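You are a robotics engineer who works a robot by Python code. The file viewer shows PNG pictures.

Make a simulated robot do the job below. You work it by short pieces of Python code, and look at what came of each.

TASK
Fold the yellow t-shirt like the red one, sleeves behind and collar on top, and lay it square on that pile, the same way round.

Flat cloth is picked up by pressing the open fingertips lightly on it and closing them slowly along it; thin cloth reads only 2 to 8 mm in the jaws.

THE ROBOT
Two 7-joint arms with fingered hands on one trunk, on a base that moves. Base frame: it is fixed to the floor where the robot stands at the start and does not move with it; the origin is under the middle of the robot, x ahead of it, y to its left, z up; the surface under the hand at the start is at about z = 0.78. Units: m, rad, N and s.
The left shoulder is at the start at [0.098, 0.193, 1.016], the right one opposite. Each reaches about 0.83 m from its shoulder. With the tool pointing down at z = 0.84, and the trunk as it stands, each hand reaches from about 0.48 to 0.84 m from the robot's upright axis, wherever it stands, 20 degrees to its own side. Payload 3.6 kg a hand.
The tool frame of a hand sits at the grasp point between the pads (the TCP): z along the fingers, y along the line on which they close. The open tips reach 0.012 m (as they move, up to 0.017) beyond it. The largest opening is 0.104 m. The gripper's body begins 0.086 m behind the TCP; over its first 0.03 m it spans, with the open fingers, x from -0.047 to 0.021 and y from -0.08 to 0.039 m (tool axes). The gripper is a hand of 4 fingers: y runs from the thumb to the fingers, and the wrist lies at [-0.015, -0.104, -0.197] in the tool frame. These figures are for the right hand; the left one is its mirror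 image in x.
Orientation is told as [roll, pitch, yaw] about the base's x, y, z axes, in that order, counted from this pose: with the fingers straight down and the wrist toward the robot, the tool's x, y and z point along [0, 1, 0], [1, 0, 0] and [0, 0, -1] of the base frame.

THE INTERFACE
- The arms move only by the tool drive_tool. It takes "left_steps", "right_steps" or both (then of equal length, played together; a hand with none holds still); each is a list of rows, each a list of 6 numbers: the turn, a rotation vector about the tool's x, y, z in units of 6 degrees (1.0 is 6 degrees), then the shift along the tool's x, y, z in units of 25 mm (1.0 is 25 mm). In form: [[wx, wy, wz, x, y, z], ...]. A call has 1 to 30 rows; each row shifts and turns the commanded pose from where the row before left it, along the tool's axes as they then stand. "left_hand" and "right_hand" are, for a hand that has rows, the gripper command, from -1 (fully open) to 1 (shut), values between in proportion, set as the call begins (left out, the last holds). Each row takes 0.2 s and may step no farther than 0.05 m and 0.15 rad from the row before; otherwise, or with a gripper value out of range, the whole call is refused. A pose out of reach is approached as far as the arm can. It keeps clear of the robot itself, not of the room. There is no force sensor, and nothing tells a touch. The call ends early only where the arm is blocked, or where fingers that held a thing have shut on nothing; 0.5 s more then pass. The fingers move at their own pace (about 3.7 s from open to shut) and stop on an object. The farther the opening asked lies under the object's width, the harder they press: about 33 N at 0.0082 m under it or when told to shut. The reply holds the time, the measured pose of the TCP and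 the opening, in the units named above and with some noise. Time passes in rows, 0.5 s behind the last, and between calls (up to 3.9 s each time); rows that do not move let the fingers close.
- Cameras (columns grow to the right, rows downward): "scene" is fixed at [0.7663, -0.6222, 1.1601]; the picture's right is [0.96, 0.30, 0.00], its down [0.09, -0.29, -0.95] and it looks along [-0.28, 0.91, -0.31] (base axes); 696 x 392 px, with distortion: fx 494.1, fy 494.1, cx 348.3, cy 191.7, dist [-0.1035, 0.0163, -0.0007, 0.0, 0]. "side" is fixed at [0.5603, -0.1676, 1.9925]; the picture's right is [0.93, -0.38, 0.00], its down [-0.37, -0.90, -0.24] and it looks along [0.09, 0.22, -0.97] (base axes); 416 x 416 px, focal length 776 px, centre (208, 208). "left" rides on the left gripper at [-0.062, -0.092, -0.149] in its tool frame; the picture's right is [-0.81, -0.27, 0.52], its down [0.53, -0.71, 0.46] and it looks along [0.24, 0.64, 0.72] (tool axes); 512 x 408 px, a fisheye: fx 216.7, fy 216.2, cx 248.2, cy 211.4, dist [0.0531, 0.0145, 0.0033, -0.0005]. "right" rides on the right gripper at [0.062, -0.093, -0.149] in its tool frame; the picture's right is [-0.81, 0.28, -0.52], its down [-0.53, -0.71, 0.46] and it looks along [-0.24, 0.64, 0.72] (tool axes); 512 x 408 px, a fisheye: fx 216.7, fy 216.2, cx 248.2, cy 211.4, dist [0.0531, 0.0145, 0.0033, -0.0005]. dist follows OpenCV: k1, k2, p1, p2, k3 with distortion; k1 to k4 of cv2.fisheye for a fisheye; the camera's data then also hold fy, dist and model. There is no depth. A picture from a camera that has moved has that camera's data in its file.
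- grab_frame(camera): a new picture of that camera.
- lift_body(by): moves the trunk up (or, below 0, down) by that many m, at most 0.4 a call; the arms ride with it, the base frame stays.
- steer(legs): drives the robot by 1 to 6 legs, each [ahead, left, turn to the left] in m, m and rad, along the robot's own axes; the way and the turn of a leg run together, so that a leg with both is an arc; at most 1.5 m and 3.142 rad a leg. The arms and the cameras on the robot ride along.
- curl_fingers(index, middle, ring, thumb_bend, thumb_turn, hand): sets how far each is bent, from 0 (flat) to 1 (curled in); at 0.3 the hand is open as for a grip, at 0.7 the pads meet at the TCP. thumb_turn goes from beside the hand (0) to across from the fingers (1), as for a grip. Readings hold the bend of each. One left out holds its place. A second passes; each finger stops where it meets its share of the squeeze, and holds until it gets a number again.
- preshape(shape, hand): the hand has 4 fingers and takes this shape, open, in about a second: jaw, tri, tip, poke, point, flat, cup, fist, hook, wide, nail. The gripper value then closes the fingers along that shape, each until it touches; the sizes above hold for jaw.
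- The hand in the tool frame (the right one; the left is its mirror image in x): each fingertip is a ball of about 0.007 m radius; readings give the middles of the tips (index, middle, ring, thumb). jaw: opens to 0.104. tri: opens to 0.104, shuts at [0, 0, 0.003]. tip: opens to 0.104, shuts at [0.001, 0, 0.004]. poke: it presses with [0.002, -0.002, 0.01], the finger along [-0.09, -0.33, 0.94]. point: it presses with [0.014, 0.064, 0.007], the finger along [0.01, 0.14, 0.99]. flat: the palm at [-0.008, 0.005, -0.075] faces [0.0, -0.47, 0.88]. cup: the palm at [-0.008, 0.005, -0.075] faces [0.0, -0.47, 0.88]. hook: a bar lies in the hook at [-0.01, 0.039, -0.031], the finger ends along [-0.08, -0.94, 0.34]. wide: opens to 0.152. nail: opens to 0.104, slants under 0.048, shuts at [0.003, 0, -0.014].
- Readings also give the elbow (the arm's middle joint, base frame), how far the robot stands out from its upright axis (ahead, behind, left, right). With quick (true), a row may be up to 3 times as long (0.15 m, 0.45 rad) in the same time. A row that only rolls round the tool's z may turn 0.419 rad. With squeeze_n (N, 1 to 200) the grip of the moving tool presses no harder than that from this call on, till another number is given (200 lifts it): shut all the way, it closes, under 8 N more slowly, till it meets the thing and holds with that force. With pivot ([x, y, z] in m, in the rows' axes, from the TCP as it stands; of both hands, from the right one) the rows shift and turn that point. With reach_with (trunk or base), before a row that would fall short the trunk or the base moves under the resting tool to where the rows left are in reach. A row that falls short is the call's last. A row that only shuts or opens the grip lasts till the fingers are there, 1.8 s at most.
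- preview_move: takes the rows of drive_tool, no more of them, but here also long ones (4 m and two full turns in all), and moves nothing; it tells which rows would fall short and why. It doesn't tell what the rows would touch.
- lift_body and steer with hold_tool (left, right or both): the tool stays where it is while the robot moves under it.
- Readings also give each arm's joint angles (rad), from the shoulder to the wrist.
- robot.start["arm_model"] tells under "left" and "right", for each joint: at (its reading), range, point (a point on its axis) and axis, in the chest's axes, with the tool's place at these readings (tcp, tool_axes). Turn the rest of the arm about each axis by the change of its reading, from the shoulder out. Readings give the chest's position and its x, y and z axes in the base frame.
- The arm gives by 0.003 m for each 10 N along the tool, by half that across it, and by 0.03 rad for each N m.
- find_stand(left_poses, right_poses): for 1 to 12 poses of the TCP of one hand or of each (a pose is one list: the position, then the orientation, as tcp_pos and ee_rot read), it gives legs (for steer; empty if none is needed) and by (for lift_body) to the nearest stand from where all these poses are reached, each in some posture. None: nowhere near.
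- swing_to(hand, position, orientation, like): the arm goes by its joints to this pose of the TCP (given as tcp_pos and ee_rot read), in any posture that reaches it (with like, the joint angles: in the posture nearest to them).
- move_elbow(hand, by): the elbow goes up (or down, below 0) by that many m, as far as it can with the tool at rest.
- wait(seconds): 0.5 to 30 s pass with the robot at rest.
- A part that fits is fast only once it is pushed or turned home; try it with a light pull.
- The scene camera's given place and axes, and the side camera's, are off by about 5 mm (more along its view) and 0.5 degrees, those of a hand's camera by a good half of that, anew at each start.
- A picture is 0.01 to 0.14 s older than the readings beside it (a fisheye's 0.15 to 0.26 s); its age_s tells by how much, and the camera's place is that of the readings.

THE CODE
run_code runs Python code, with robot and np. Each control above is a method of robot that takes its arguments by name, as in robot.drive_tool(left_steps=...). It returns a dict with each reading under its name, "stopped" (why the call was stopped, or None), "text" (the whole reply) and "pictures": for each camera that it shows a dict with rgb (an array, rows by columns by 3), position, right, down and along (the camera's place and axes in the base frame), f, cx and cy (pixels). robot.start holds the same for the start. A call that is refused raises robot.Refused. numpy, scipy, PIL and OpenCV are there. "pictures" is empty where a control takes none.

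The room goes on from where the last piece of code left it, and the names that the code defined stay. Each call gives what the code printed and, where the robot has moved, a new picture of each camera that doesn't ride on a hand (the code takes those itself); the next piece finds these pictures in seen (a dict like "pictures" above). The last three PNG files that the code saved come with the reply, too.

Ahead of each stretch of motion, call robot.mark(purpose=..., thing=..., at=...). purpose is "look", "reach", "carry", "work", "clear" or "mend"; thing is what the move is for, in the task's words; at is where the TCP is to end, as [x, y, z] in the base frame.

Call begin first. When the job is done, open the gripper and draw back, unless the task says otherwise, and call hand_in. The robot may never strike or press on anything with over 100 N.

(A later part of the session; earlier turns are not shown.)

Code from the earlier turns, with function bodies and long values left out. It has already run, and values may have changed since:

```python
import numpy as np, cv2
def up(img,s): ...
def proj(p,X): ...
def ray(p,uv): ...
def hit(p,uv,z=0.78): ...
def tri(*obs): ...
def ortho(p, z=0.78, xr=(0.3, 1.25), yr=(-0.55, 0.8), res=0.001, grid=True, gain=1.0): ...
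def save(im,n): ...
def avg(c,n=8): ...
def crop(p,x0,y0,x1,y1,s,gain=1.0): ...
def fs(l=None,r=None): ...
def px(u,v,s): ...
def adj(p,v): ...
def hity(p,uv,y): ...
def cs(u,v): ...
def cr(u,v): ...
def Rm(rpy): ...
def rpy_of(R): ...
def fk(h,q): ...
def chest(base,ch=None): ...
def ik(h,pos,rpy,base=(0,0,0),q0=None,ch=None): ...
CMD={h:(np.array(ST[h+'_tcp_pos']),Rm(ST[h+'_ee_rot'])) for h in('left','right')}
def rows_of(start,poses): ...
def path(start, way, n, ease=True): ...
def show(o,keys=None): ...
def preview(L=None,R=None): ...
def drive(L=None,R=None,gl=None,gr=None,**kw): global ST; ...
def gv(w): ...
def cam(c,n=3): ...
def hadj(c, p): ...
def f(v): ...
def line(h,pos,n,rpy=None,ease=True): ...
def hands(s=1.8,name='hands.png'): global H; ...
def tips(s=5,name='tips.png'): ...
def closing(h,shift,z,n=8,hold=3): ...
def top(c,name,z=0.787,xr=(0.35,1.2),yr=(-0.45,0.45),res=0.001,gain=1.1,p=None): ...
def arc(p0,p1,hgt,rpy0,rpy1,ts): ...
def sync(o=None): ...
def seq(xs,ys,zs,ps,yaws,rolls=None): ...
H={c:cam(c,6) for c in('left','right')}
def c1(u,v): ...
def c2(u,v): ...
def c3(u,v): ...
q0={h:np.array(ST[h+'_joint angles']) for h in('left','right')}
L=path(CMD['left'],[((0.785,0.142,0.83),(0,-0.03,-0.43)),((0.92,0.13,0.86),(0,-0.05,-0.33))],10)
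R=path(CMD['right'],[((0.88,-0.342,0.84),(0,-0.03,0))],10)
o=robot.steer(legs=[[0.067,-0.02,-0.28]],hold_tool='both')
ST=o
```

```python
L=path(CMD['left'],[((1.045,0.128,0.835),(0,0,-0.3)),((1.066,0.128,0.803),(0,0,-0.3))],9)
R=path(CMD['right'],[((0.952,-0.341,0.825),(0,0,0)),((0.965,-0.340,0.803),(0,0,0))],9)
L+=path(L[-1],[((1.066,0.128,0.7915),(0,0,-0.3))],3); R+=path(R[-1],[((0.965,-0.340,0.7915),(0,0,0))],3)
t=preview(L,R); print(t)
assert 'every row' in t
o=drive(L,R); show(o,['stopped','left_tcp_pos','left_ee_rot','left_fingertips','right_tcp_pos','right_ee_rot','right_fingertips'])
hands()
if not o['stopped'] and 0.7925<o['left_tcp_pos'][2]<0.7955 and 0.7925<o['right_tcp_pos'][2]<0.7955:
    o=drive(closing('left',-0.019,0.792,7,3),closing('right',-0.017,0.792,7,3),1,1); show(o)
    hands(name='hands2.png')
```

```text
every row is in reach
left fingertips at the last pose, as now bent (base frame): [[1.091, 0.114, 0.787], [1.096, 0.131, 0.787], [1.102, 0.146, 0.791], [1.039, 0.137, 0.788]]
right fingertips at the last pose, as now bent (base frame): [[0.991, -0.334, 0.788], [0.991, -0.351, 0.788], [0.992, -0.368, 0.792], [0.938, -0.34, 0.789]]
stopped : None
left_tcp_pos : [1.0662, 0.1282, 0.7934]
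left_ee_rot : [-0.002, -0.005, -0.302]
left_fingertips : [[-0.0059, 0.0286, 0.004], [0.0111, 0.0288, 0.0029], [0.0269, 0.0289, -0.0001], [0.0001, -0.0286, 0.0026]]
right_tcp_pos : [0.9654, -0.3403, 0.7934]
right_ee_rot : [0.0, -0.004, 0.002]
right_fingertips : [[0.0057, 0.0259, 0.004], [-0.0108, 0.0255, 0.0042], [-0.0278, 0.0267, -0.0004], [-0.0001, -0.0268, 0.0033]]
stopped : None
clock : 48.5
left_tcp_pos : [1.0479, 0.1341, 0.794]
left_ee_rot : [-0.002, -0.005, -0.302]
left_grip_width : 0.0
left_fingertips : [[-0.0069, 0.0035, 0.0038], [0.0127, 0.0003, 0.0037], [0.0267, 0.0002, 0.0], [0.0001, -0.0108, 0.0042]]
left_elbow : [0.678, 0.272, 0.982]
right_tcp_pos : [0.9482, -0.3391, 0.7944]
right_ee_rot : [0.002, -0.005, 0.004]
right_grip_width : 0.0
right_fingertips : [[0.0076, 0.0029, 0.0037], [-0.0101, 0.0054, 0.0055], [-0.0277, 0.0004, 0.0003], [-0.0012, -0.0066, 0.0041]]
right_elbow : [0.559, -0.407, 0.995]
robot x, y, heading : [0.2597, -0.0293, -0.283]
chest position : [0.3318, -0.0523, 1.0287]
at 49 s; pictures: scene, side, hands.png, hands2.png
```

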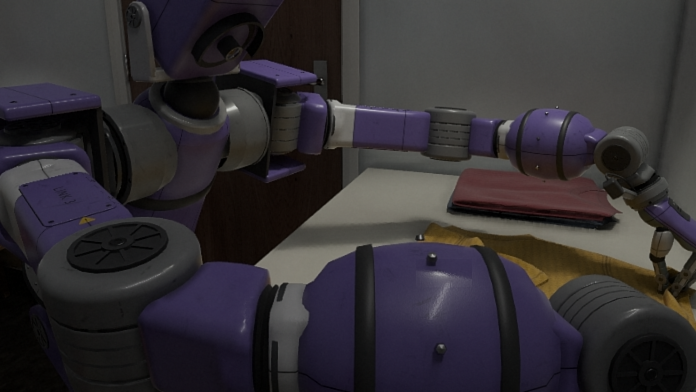

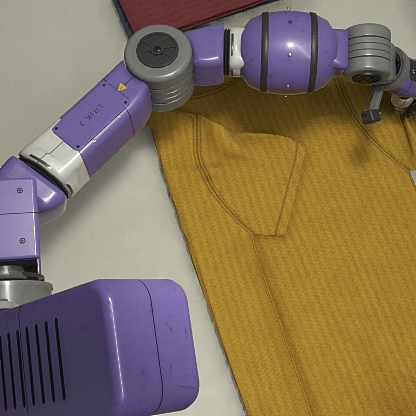

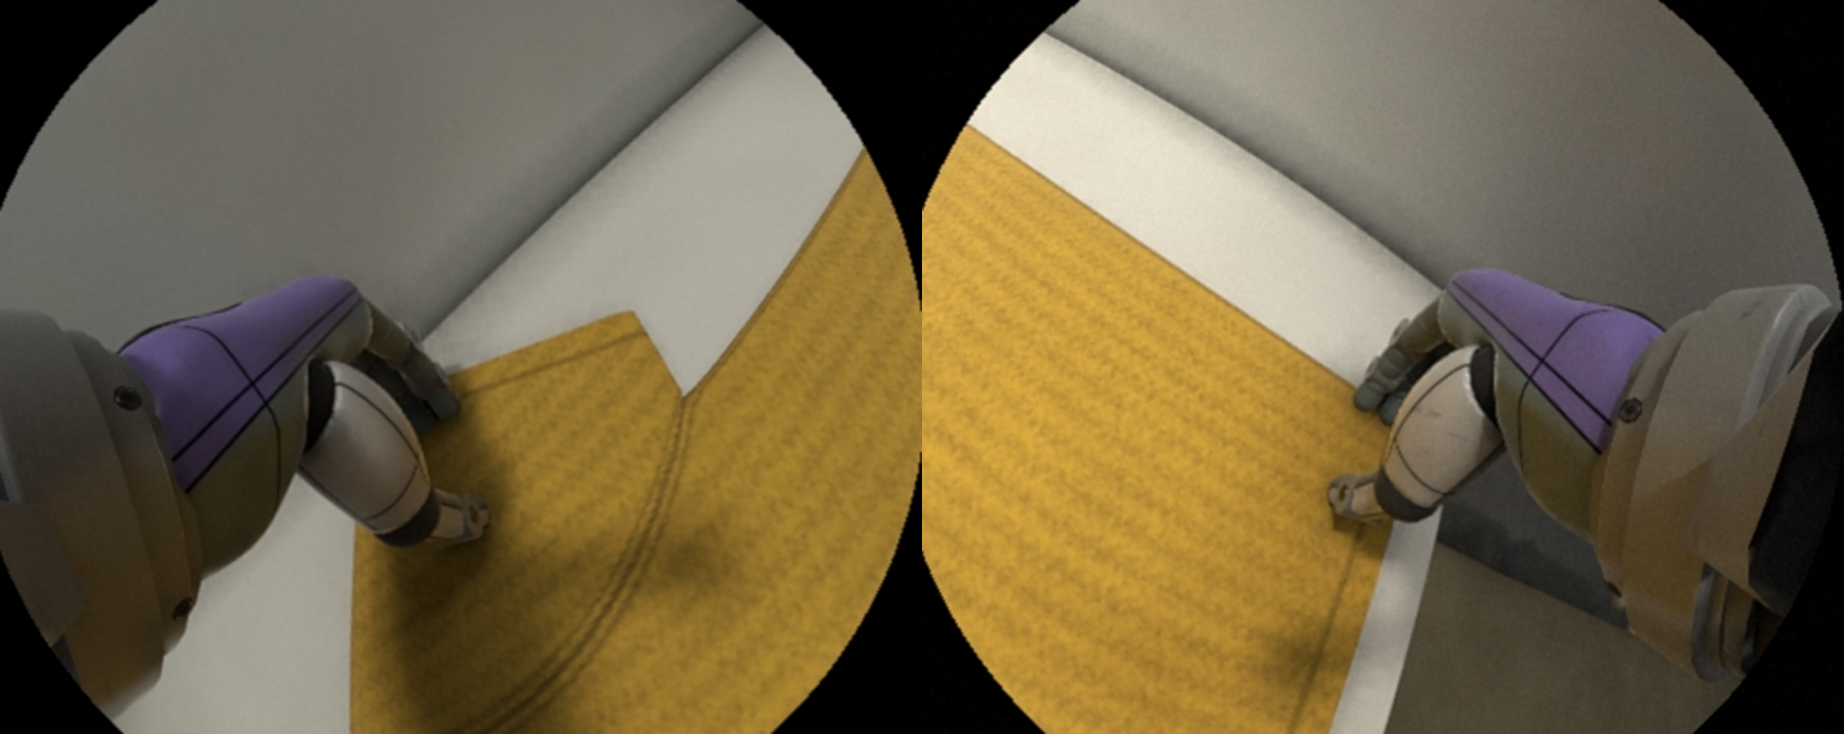

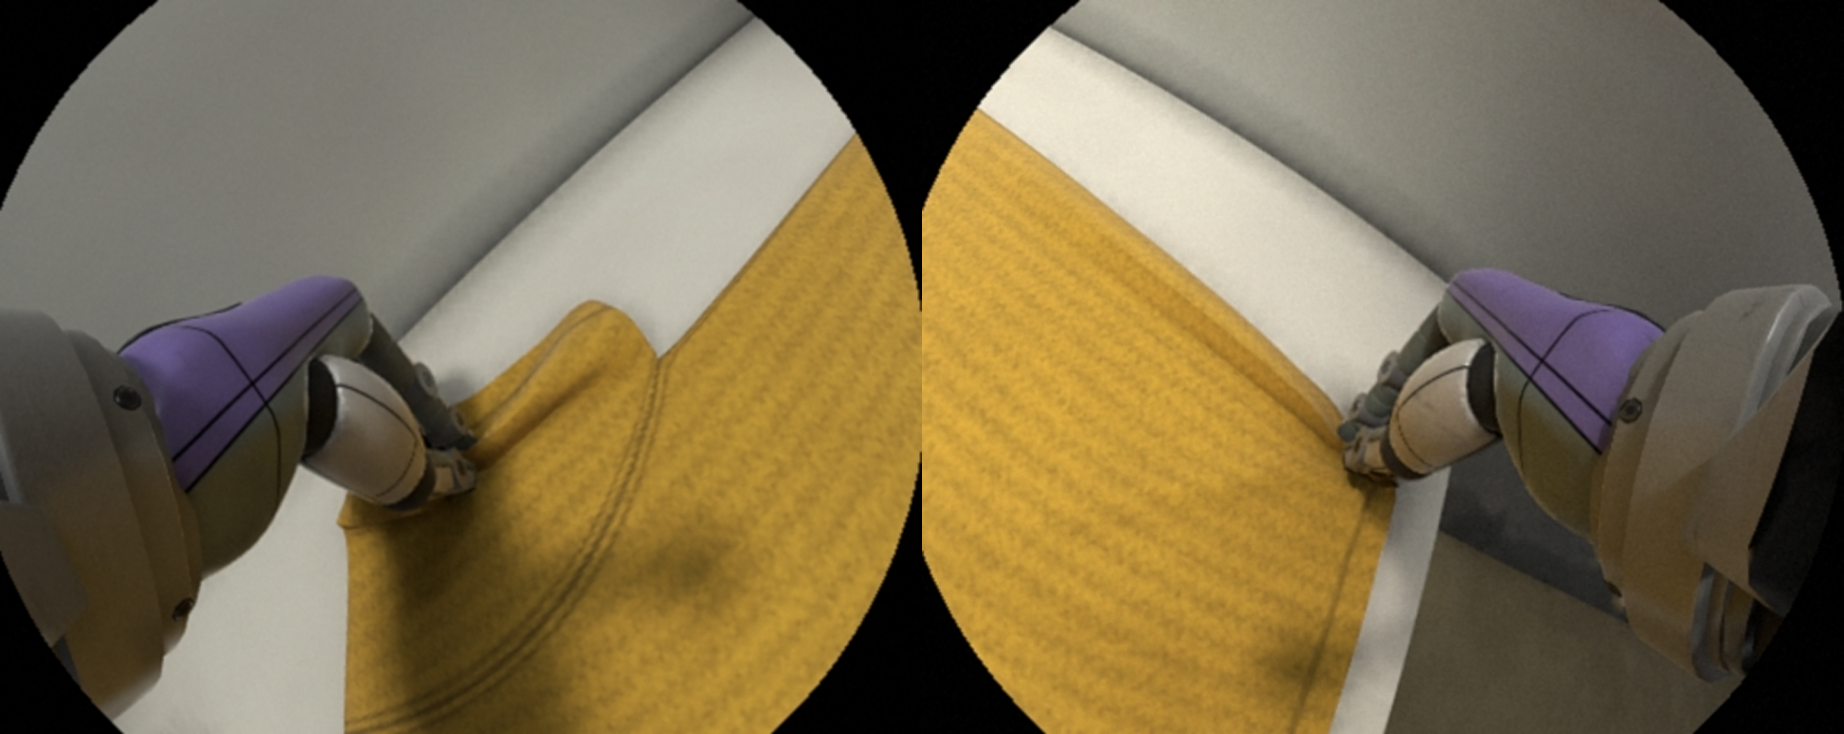

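```python
aL=dict(p0=CMD['left'][0]+[0,0,.002],p1=(0.783,0.142,0.816),hgt=0.125,rpy0=(0,0,-0.3),rpy1=(0,-0.15,-0.3))
aR=dict(p0=CMD['right'][0]+[0,0,.002],p1=(0.829,-0.337,0.811),hgt=0.055,rpy0=(0,0,0),rpy1=(0,-0.4,0))
ts=np.linspace(0,0.9,21)[1:]
L=arc(ts=ts,**aL); R=arc(ts=ts,**aR)
full=np.r_[ts,0.95,1.0]
t=preview(arc(ts=full,**aL),arc(ts=full,**aR)); print(t)
if 'every row' in t:
    robot.mark(purpose='work',thing='fold the far side and sleeve of the yellow t-shirt over its back',at=[0.783,0.142,0.816])
    o=drive(L,R); show(o)
    hands(); top('side','t.png')
    save(np.hstack([ortho(H[c],0.79,(0.55,1.1),(-0.42,0.42),0.001,gain=1.1) for c in('left','right')]),'t2.png')
```

```text
every row is in reach
left fingertips at the last pose, as now bent (base frame): [[0.784, 0.134, 0.813], [0.788, 0.153, 0.812], [0.791, 0.168, 0.816], [0.774, 0.145, 0.812]]
right fingertips at the last pose, as now bent (base frame): [[0.833, -0.33, 0.809], [0.836, -0.347, 0.809], [0.829, -0.365, 0.811], [0.824, -0.338, 0.805]]
stopped : None
clock : 53.1
left_tcp_pos : [0.7889, 0.1415, 0.8538]
left_ee_rot : [-0.002, -0.133, -0.302]
left_grip_width : 0.0
left_fingertips : [[-0.0069, 0.0035, 0.0038], [0.0106, 0.0005, 0.0055], [0.0267, 0.0002, 0.0], [0.0002, -0.009, 0.0035]]
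left_elbow : [0.497, 0.426, 1.023]
right_tcp_pos : [0.8311, -0.3365, 0.827]
right_ee_rot : [0.002, -0.356, 0.0]
right_grip_width : 0.0
right_fingertips : [[0.0076, 0.0029, 0.0037], [-0.0107, 0.0038, 0.0037], [-0.0277, 0.0004, 0.0003], [-0.001, -0.0053, 0.0042]]
right_elbow : [0.43, -0.522, 0.979]
robot x, y, heading : [0.2597, -0.0293, -0.285]
chest position : [0.3327, -0.0524, 1.028]
at 54 s; pictures: scene, side, hands.png, t.png, t2.png
```

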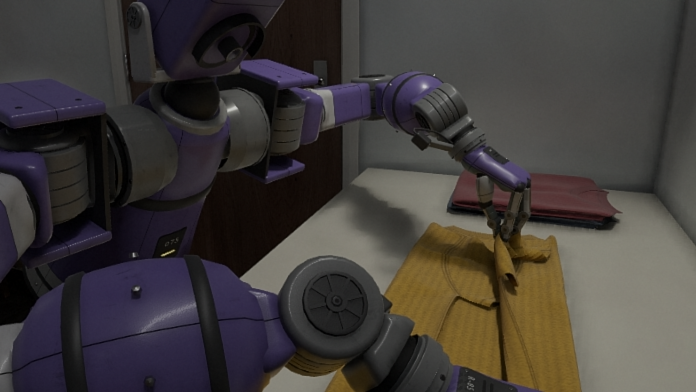

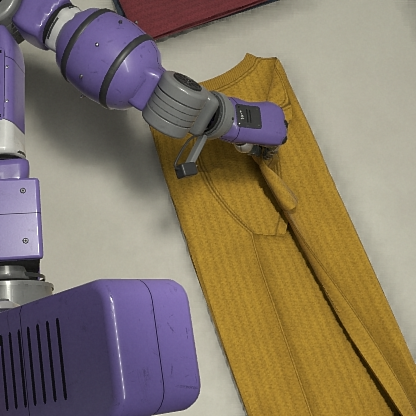

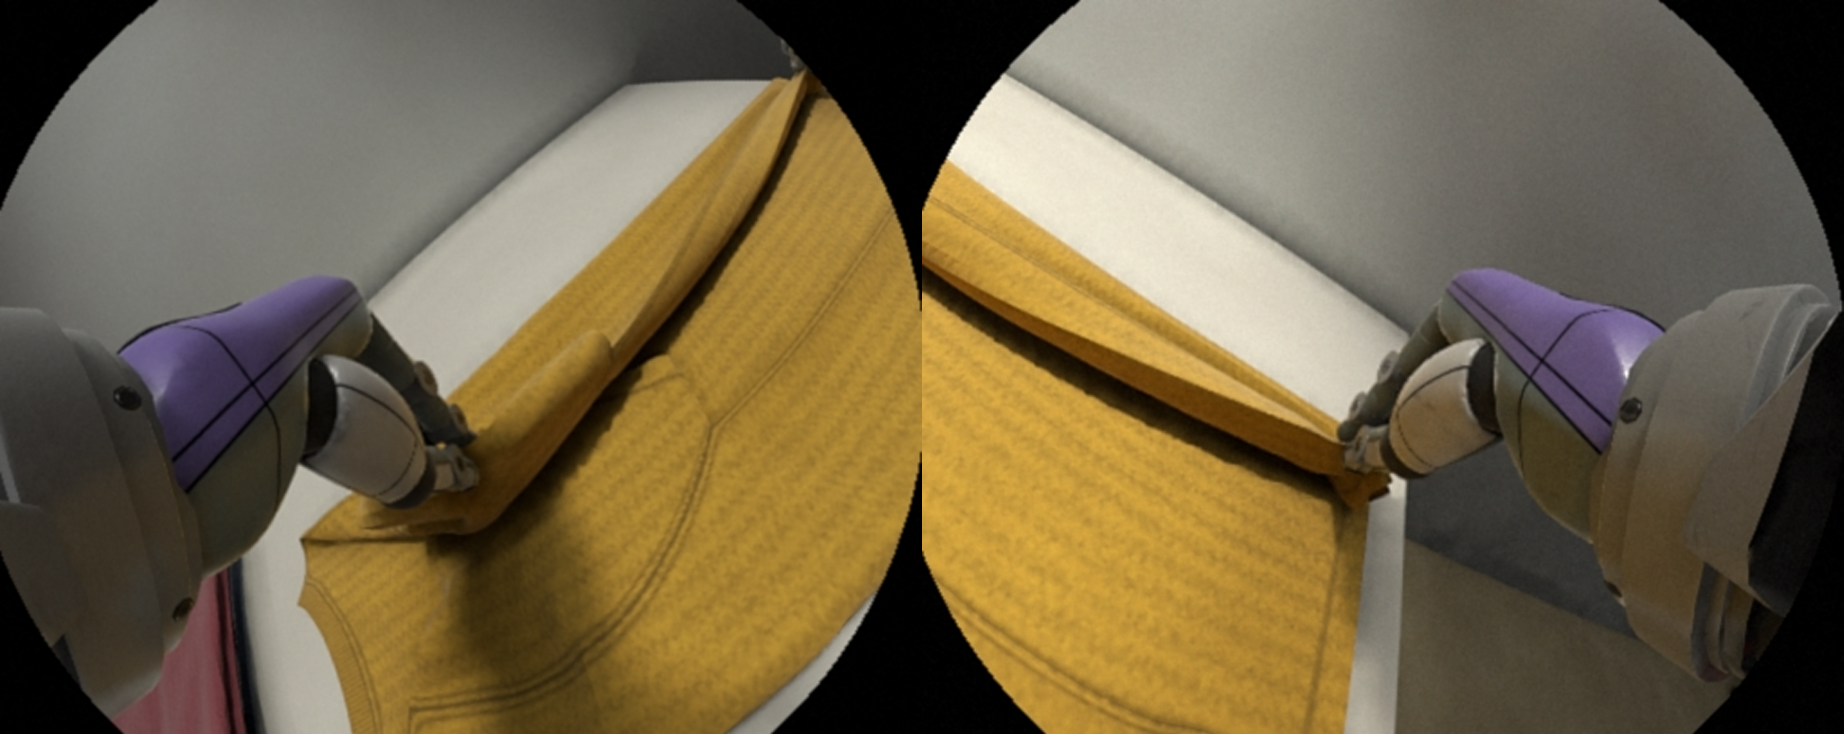

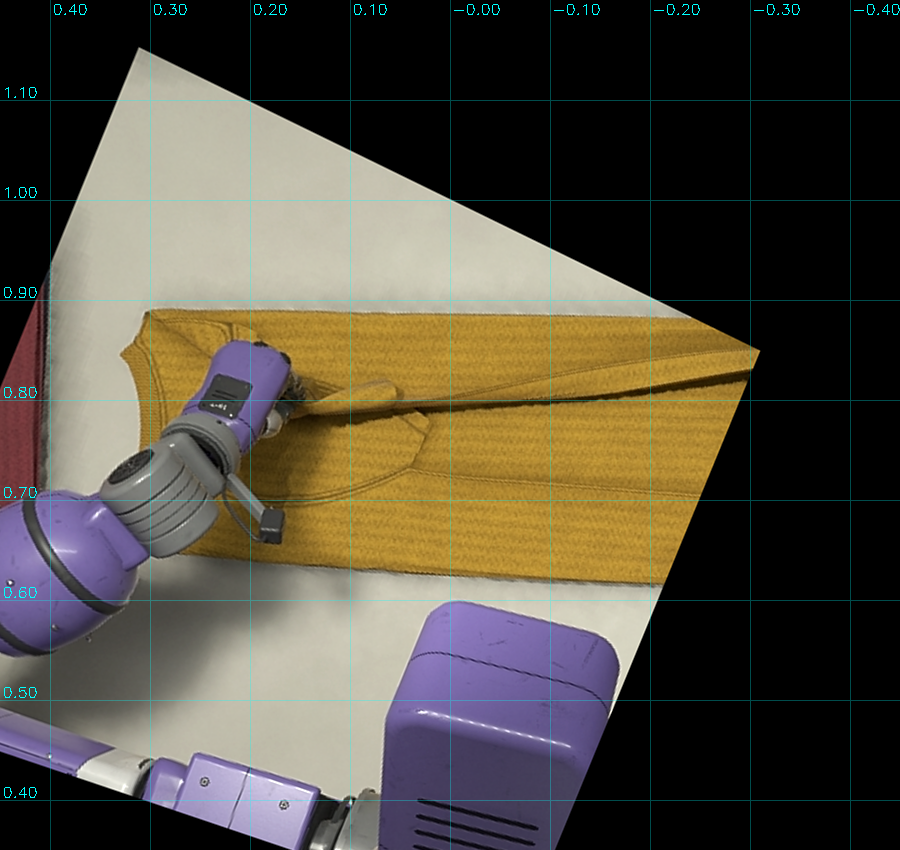

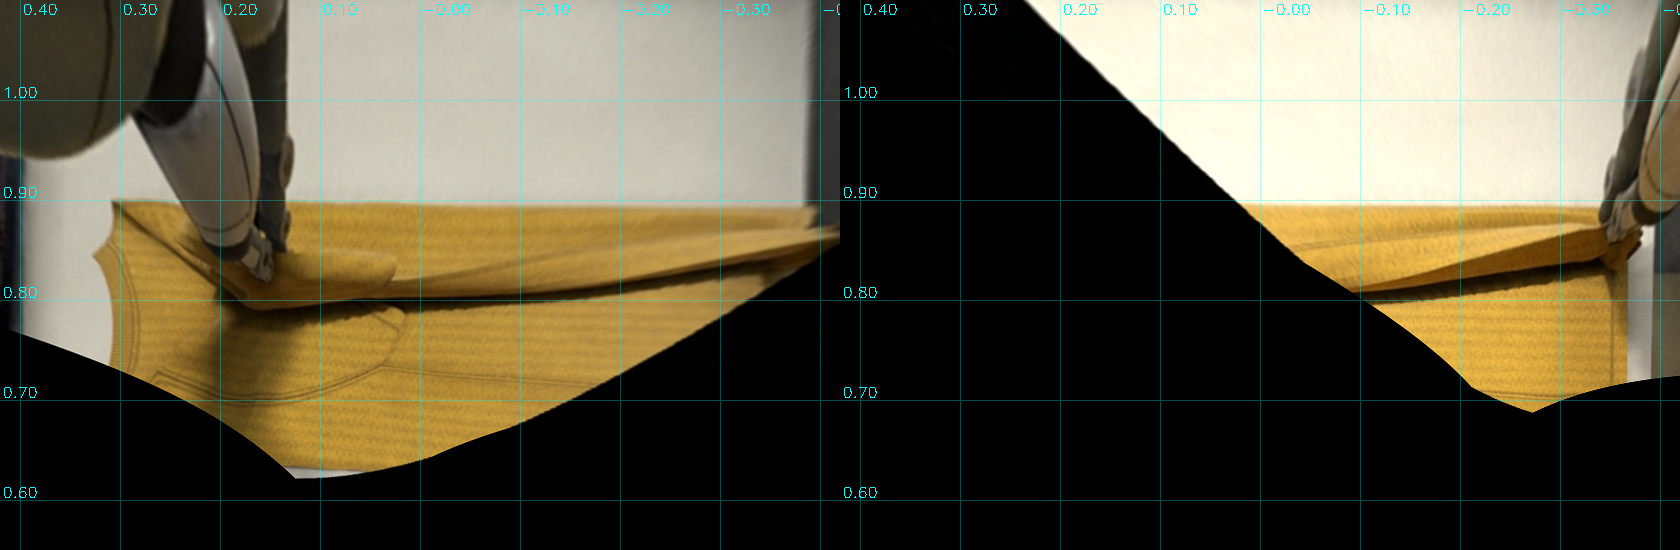

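```python
L=arc(ts=[0.935,0.97,1.0],**aL); R=arc(ts=[0.935,0.97,1.0],**aR)
o=drive(L,R); show(o,['stopped','left_tcp_pos','right_tcp_pos'])
def tipsweep(h,dxy,ztip,ps,yaws,sign=1):
    # path of the fingertips (sign 1) or thumb tip (sign -1) while the hand opens
    p,Rr=CMD[h]; t0=p+Rr@np.array([0,sign*0.004,0.004]); out=[]
    for i in range(len(ps)):
        Ri=Rm((0,ps[i],yaws[i])); yf=min(0.004+0.014*0.2*(i+0.5),0.028)
        t=np.r_[t0[:2]+dxy[i],ztip[i]]; out.append((t-Ri@np.array([0,sign*yf,0.004]),Ri))
    return out
s=np.array([0,0,0.003,0.010,0.020,0.033,0.048,0.063,0.078,0.092,0.104,0.112])
L=tipsweep('left',np.outer(s,[-1,-0.12]),[0.811,0.809,0.807,0.805,0.804,0.804,0.804,0.804,0.804,0.805,0.812,0.83],np.linspace(-0.09,0.55,12),np.linspace(-0.28,0.0,12))
R=tipsweep('right',np.outer(s*0.8,[-1,0]),[0.808,0.807,0.805,0.803,0.802,0.802,0.802,0.802,0.802,0.804,0.812,0.83],[-0.3,-0.18,-0.06,0.05,0.12,0.17,0.2,0.2,0.2,0.2,0.2,0.2],np.zeros(12))
t=preview(L,R); print(t)
if 'every row' in t:
    robot.mark(purpose='clear',thing='far flap of the yellow t-shirt',at=[float(x) for x in L[-1][0]])
    o=drive(L,R,gv(0.042),gv(0.042)); show(o)
hands(); top('side','t.png'); Sc=cam('scene',4); save(crop(Sc,340,200,620,392,5,2.0),'c1.png')
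```

```text
stopped : None
left_tcp_pos : [0.7833, 0.142, 0.8157]
right_tcp_pos : [0.8296, -0.3374, 0.8112]
every row is in reach
left fingertips at the last pose, as now bent (base frame): [[0.654, 0.12, 0.843], [0.652, 0.138, 0.843], [0.654, 0.154, 0.848], [0.644, 0.127, 0.85]]
right fingertips at the last pose, as now bent (base frame): [[0.72, -0.33, 0.835], [0.721, -0.347, 0.835], [0.718, -0.365, 0.84], [0.711, -0.338, 0.837]]
stopped : None
clock : 58.6
left_tcp_pos : [0.6533, 0.1272, 0.8486]
left_ee_rot : [-0.002, 0.546, 0.002]
left_grip_width : 0.0414
left_fingertips : [[-0.006, 0.0285, 0.0042], [0.0105, 0.0296, 0.004], [0.0259, 0.0296, 0.0005], [-0.0001, -0.0286, 0.0035]]
left_elbow : [0.552, 0.403, 1.021]
right_tcp_pos : [0.7173, -0.3373, 0.8397]
right_ee_rot : [-0.004, 0.197, 0.0]
right_grip_width : 0.0422
right_fingertips : [[0.0061, 0.0279, 0.004], [-0.0107, 0.028, 0.0043], [-0.027, 0.0279, -0.0001], [0.0001, -0.0289, 0.0031]]
right_elbow : [0.424, -0.526, 1.031]
robot x, y, heading : [0.2597, -0.0293, -0.285]
chest position : [0.3325, -0.0524, 1.028]
at 59 s; pictures: scene, side, hands.png, t.png, c1.png
```

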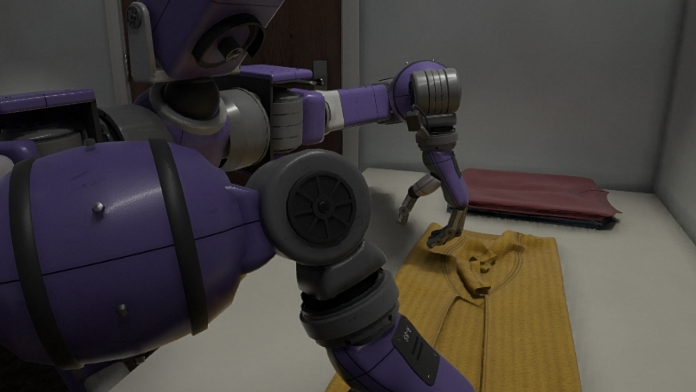

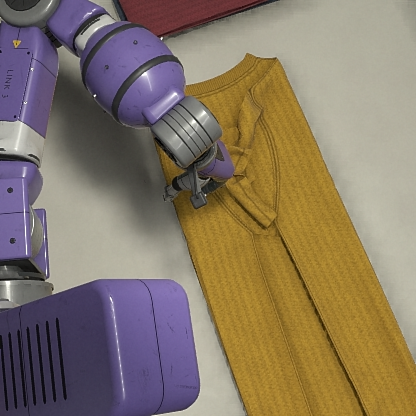

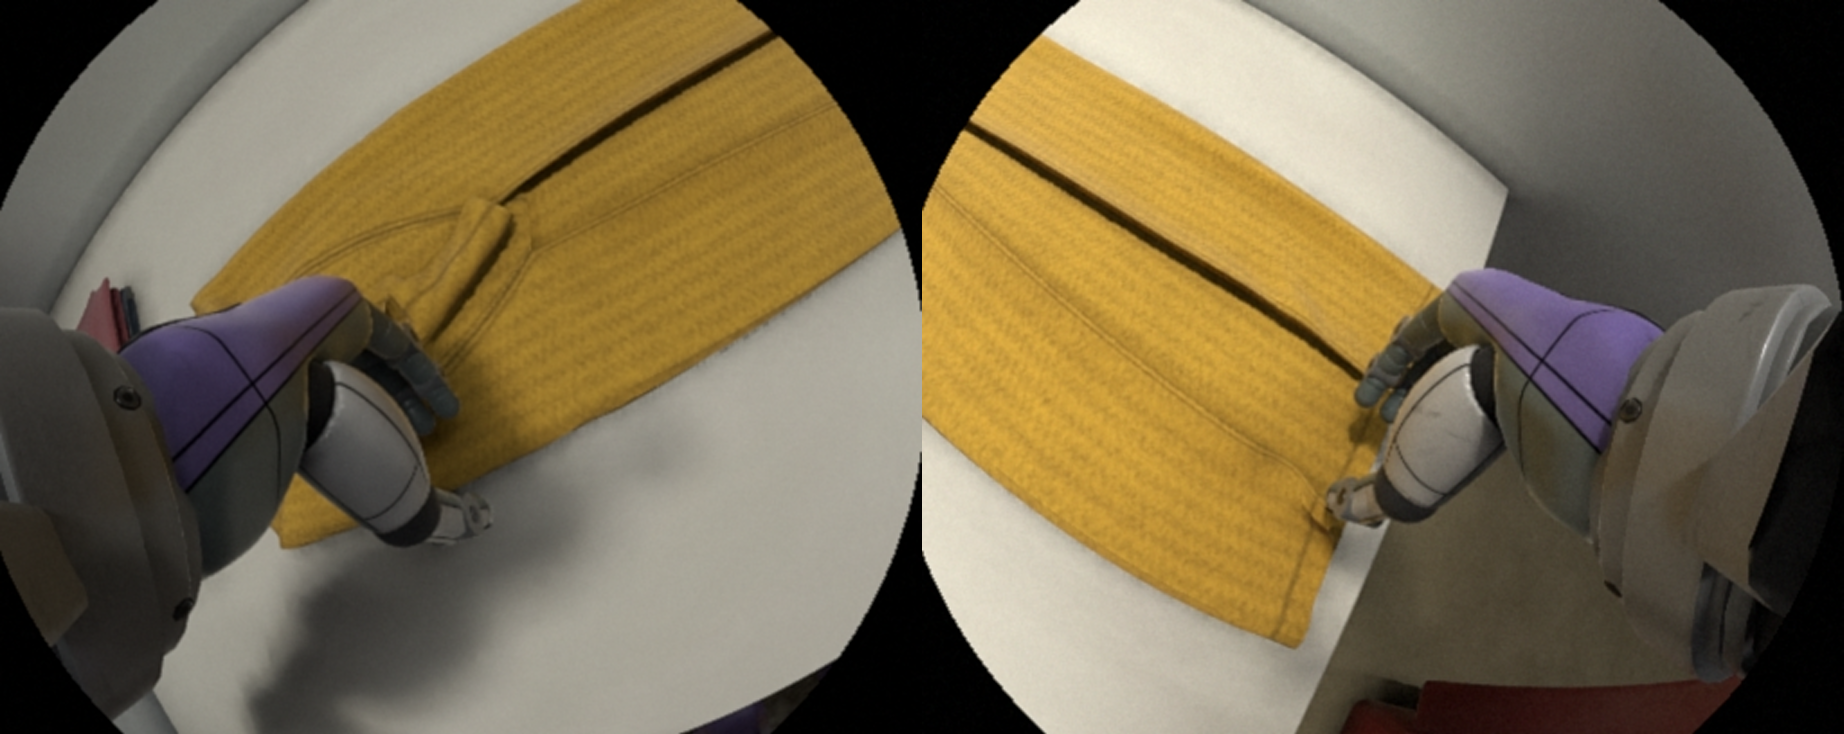

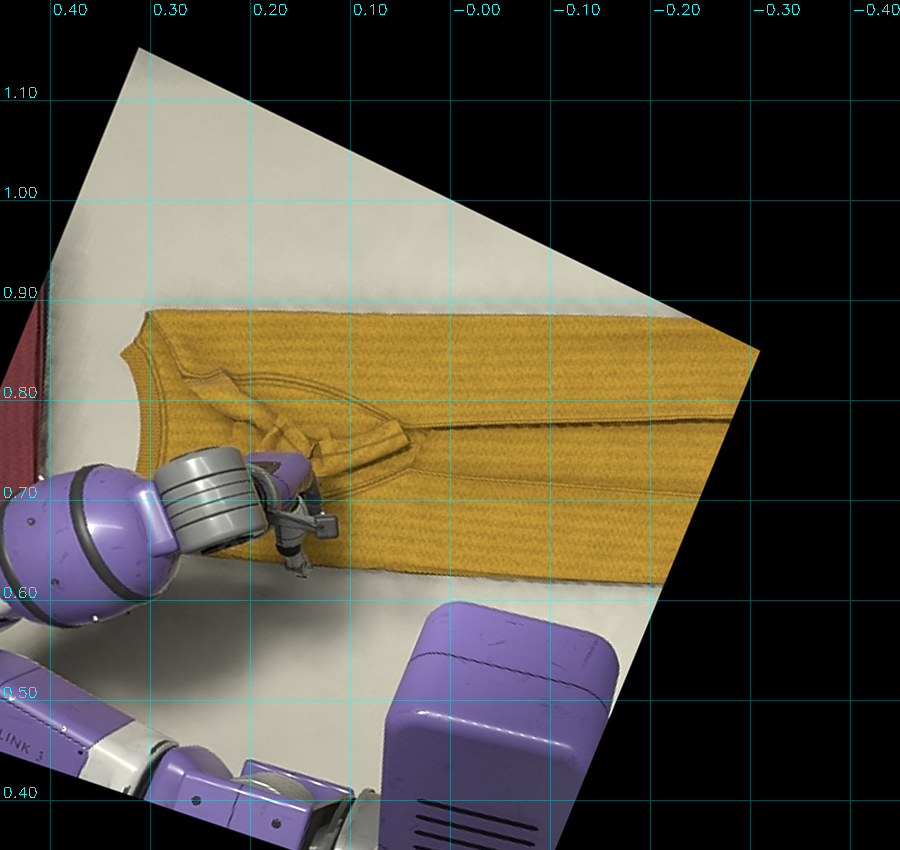

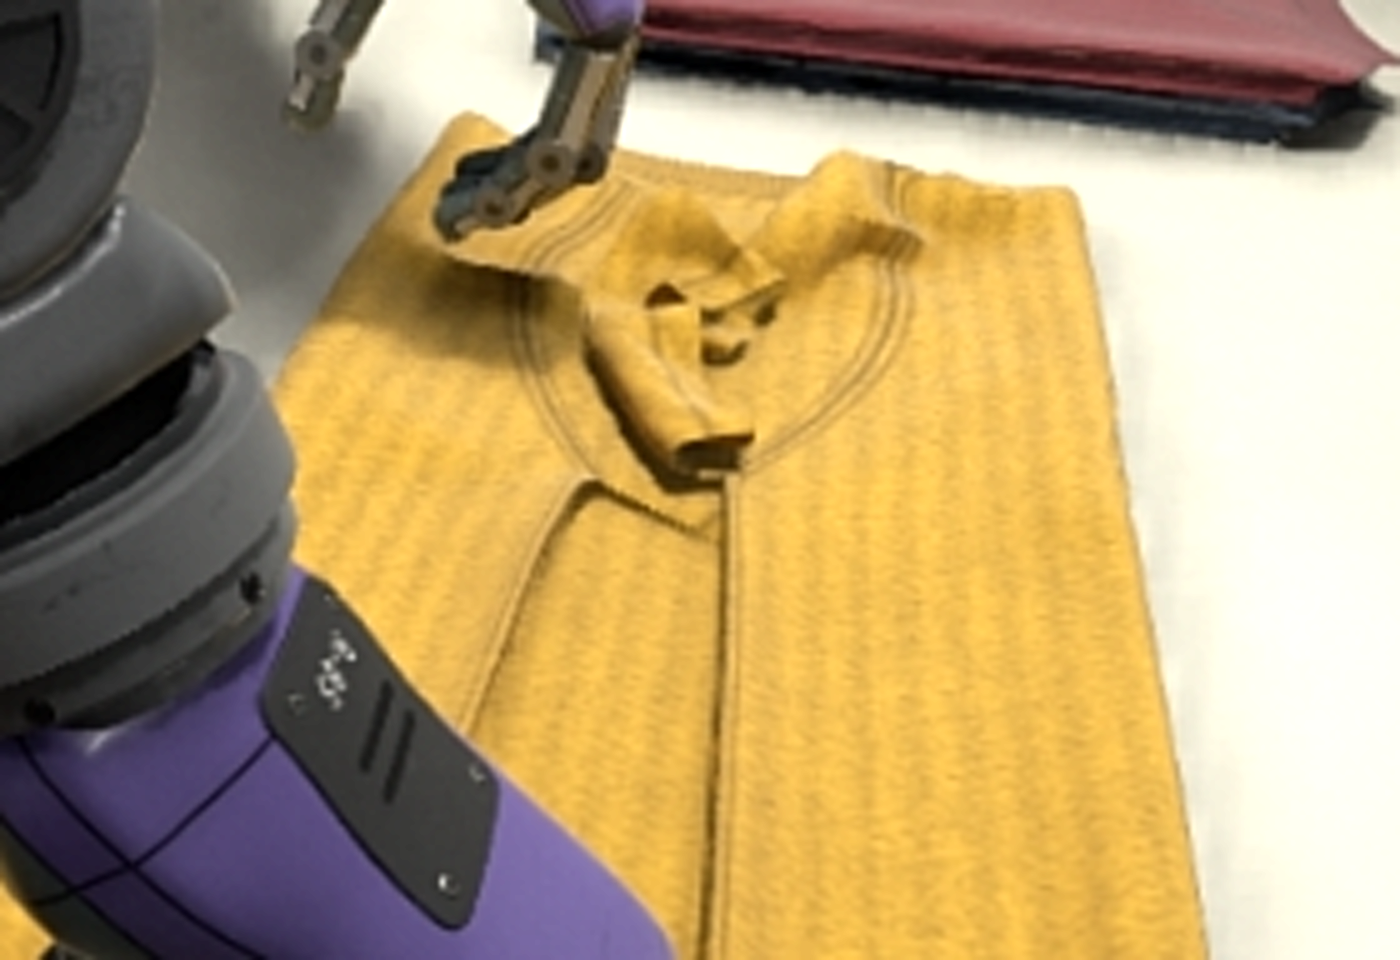

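```python
Sd=cam('side',6); H={c:cam(c,5) for c in('left','right')}
a=[ortho(p,0.803,(0.6,0.92),(0.0,0.34),0.0005,gain=g) for p,g in((Sd,1.5),(H['left'],1.5))]
save(np.hstack(a),'t2.png')
save(ortho(H['right'],0.79,(0.58,0.92),(-0.42,-0.1),0.0005,gain=1.1),'t3.png')
q0={h:np.array(ST[h+'_joint angles']) for h in('left','right')}
B=(0.254,-0.030,-0.285)
for pos,rpy in [((0.80,0.155,0.797),(0,0,0.3)),((0.755,0.14,0.797),(0,0.03,0.3)),((0.755,0.14,0.797),(0,0.03,0.15))]:
    print(pos,rpy,ik('left',pos,rpy,B,q0['left']))
```

```text
(0.8, 0.155, 0.797) (0, 0, 0.3) {'err': 0.0, 'q': array([ 2.  ,  1.4 , -1.42,  2.32,  0.86, -1.51,  1.52]), 'elbow': array([0.563, 0.396, 1.003]), 'wrist': array([0.696, 0.138, 0.994])}
(0.755, 0.14, 0.797) (0, 0.03, 0.3) {'err': 0.0, 'q': array([ 2.  ,  1.42, -1.42,  2.46,  0.88, -1.59,  1.63]), 'elbow': array([0.559, 0.398, 1.004]), 'wrist': array([0.657, 0.125, 0.997])}
(0.755, 0.14, 0.797) (0, 0.03, 0.15) {'err': 0.0, 'q': array([ 2.  ,  1.48, -1.42,  2.47,  0.89, -1.46,  1.47]), 'elbow': array([0.543, 0.407, 1.008]), 'wrist': array([0.655, 0.14 , 0.997])}
at 59 s; pictures: t2.png, t3.png
```

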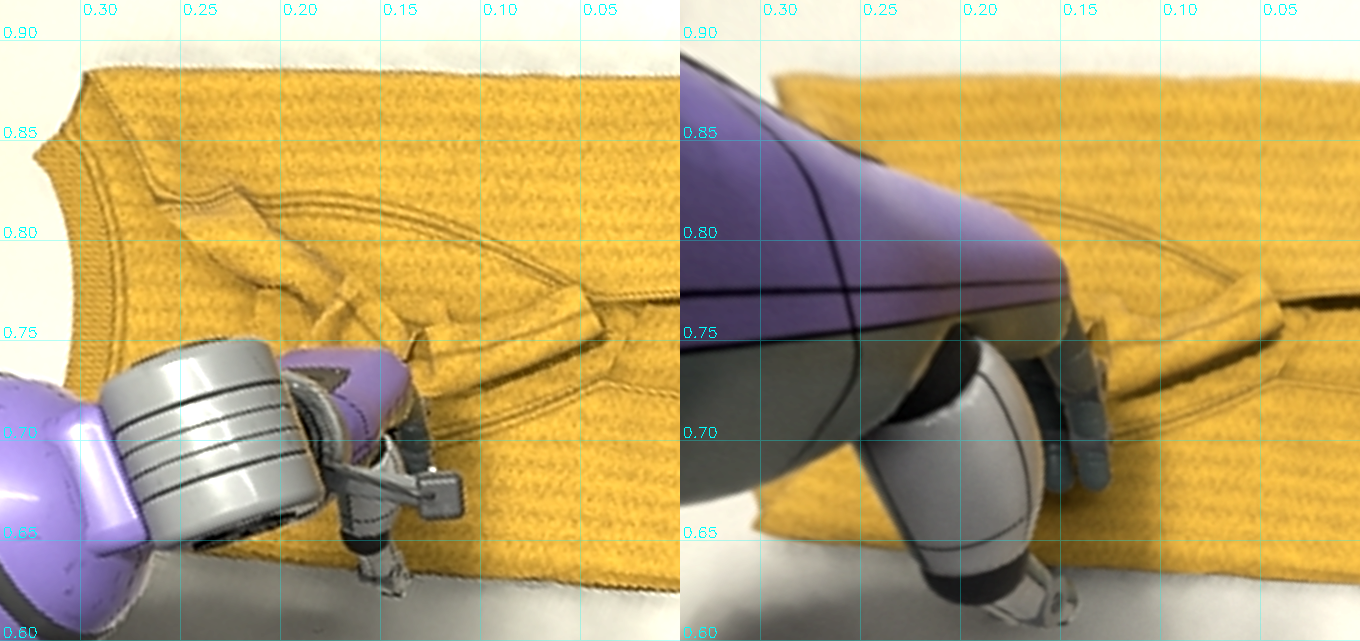

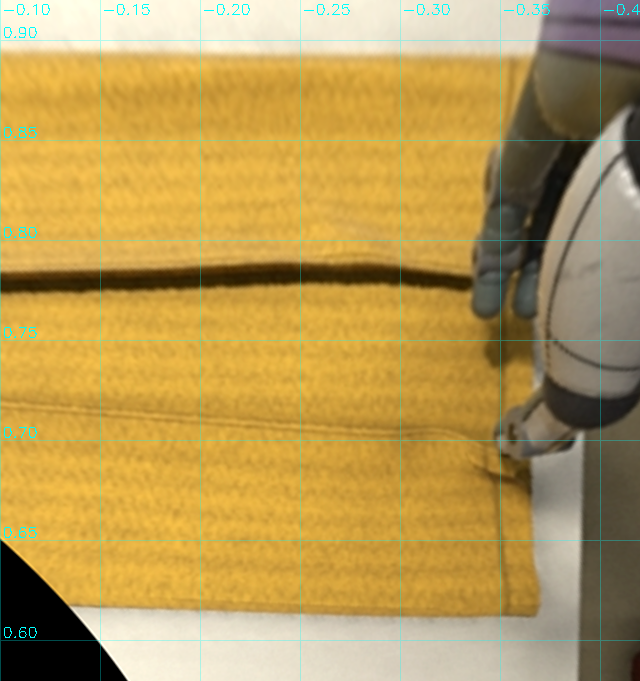

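```python
yw=-0.03; d=np.array([np.cos(yw),np.sin(yw),0]); pin=np.array([0.809,0.132,0])
p0=pin-0.013*d
L1=path(CMD['left'],[((0.73,0.13,0.868),(0,0.25,-0.02)),((p0[0]-0.003,p0[1],0.845),(0,0.05,yw)),((p0[0],p0[1],0.797),(0,0.035,yw))],11)
n=16; L2=[]
for i in range(1,n+1):
    s=0.013+0.046*i/n; p=pin-s*d; p[2]=0.797+0.035*(s-0.013)+0.0003
    L2.append((p,Rm((0,0.035,yw))))
L2+=[L2[-1]]
t=preview(L1+L2); print(t)
if 'every row' in t:
    robot.mark(purpose='work',thing='smooth the far sleeve of the yellow t-shirt flat',at=[float(x) for x in L2[-1][0]])
    o=drive(L1,None,gv(0.013)); show(o,['stopped','left_tcp_pos','left_ee_rot','left_grip_width','left_fingertips'])
    hands(name='h0.png')
    if not o['stopped'] and o['left_tcp_pos'][2]<0.8015:
        o=drive(L2,None,-1); show(o,['stopped','left_tcp_pos','left_ee_rot','left_grip_width','left_fingertips'])
    hands(); Sc=cam('scene',4); save(crop(Sc,340,200,620,392,5,2.0),'c1.png')
```

```text
every row is in reach
left fingertips at the last pose, as now bent (base frame): [[0.777, 0.127, 0.794], [0.779, 0.144, 0.794], [0.78, 0.16, 0.798], [0.721, 0.135, 0.797]]
stopped : None
left_tcp_pos : [0.7958, 0.1327, 0.798]
left_ee_rot : [-0.004, 0.035, -0.031]
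left_grip_width : 0.0144
left_fingertips : [[-0.006, 0.0132, 0.0037], [0.0107, 0.0134, 0.003], [0.027, 0.0138, -0.0008], [-0.0002, -0.0155, 0.0018]]
stopped : None
left_tcp_pos : [0.7497, 0.1339, 0.7998]
left_ee_rot : [-0.002, 0.035, -0.031]
left_grip_width : 0.0977
left_fingertips : [[-0.0057, 0.0558, 0.0045], [0.0107, 0.0579, 0.0042], [0.0275, 0.0591, 0.0004], [0.0, -0.0592, 0.0016]]
at 66 s; pictures: scene, side, h0.png, hands.png, c1.png
```

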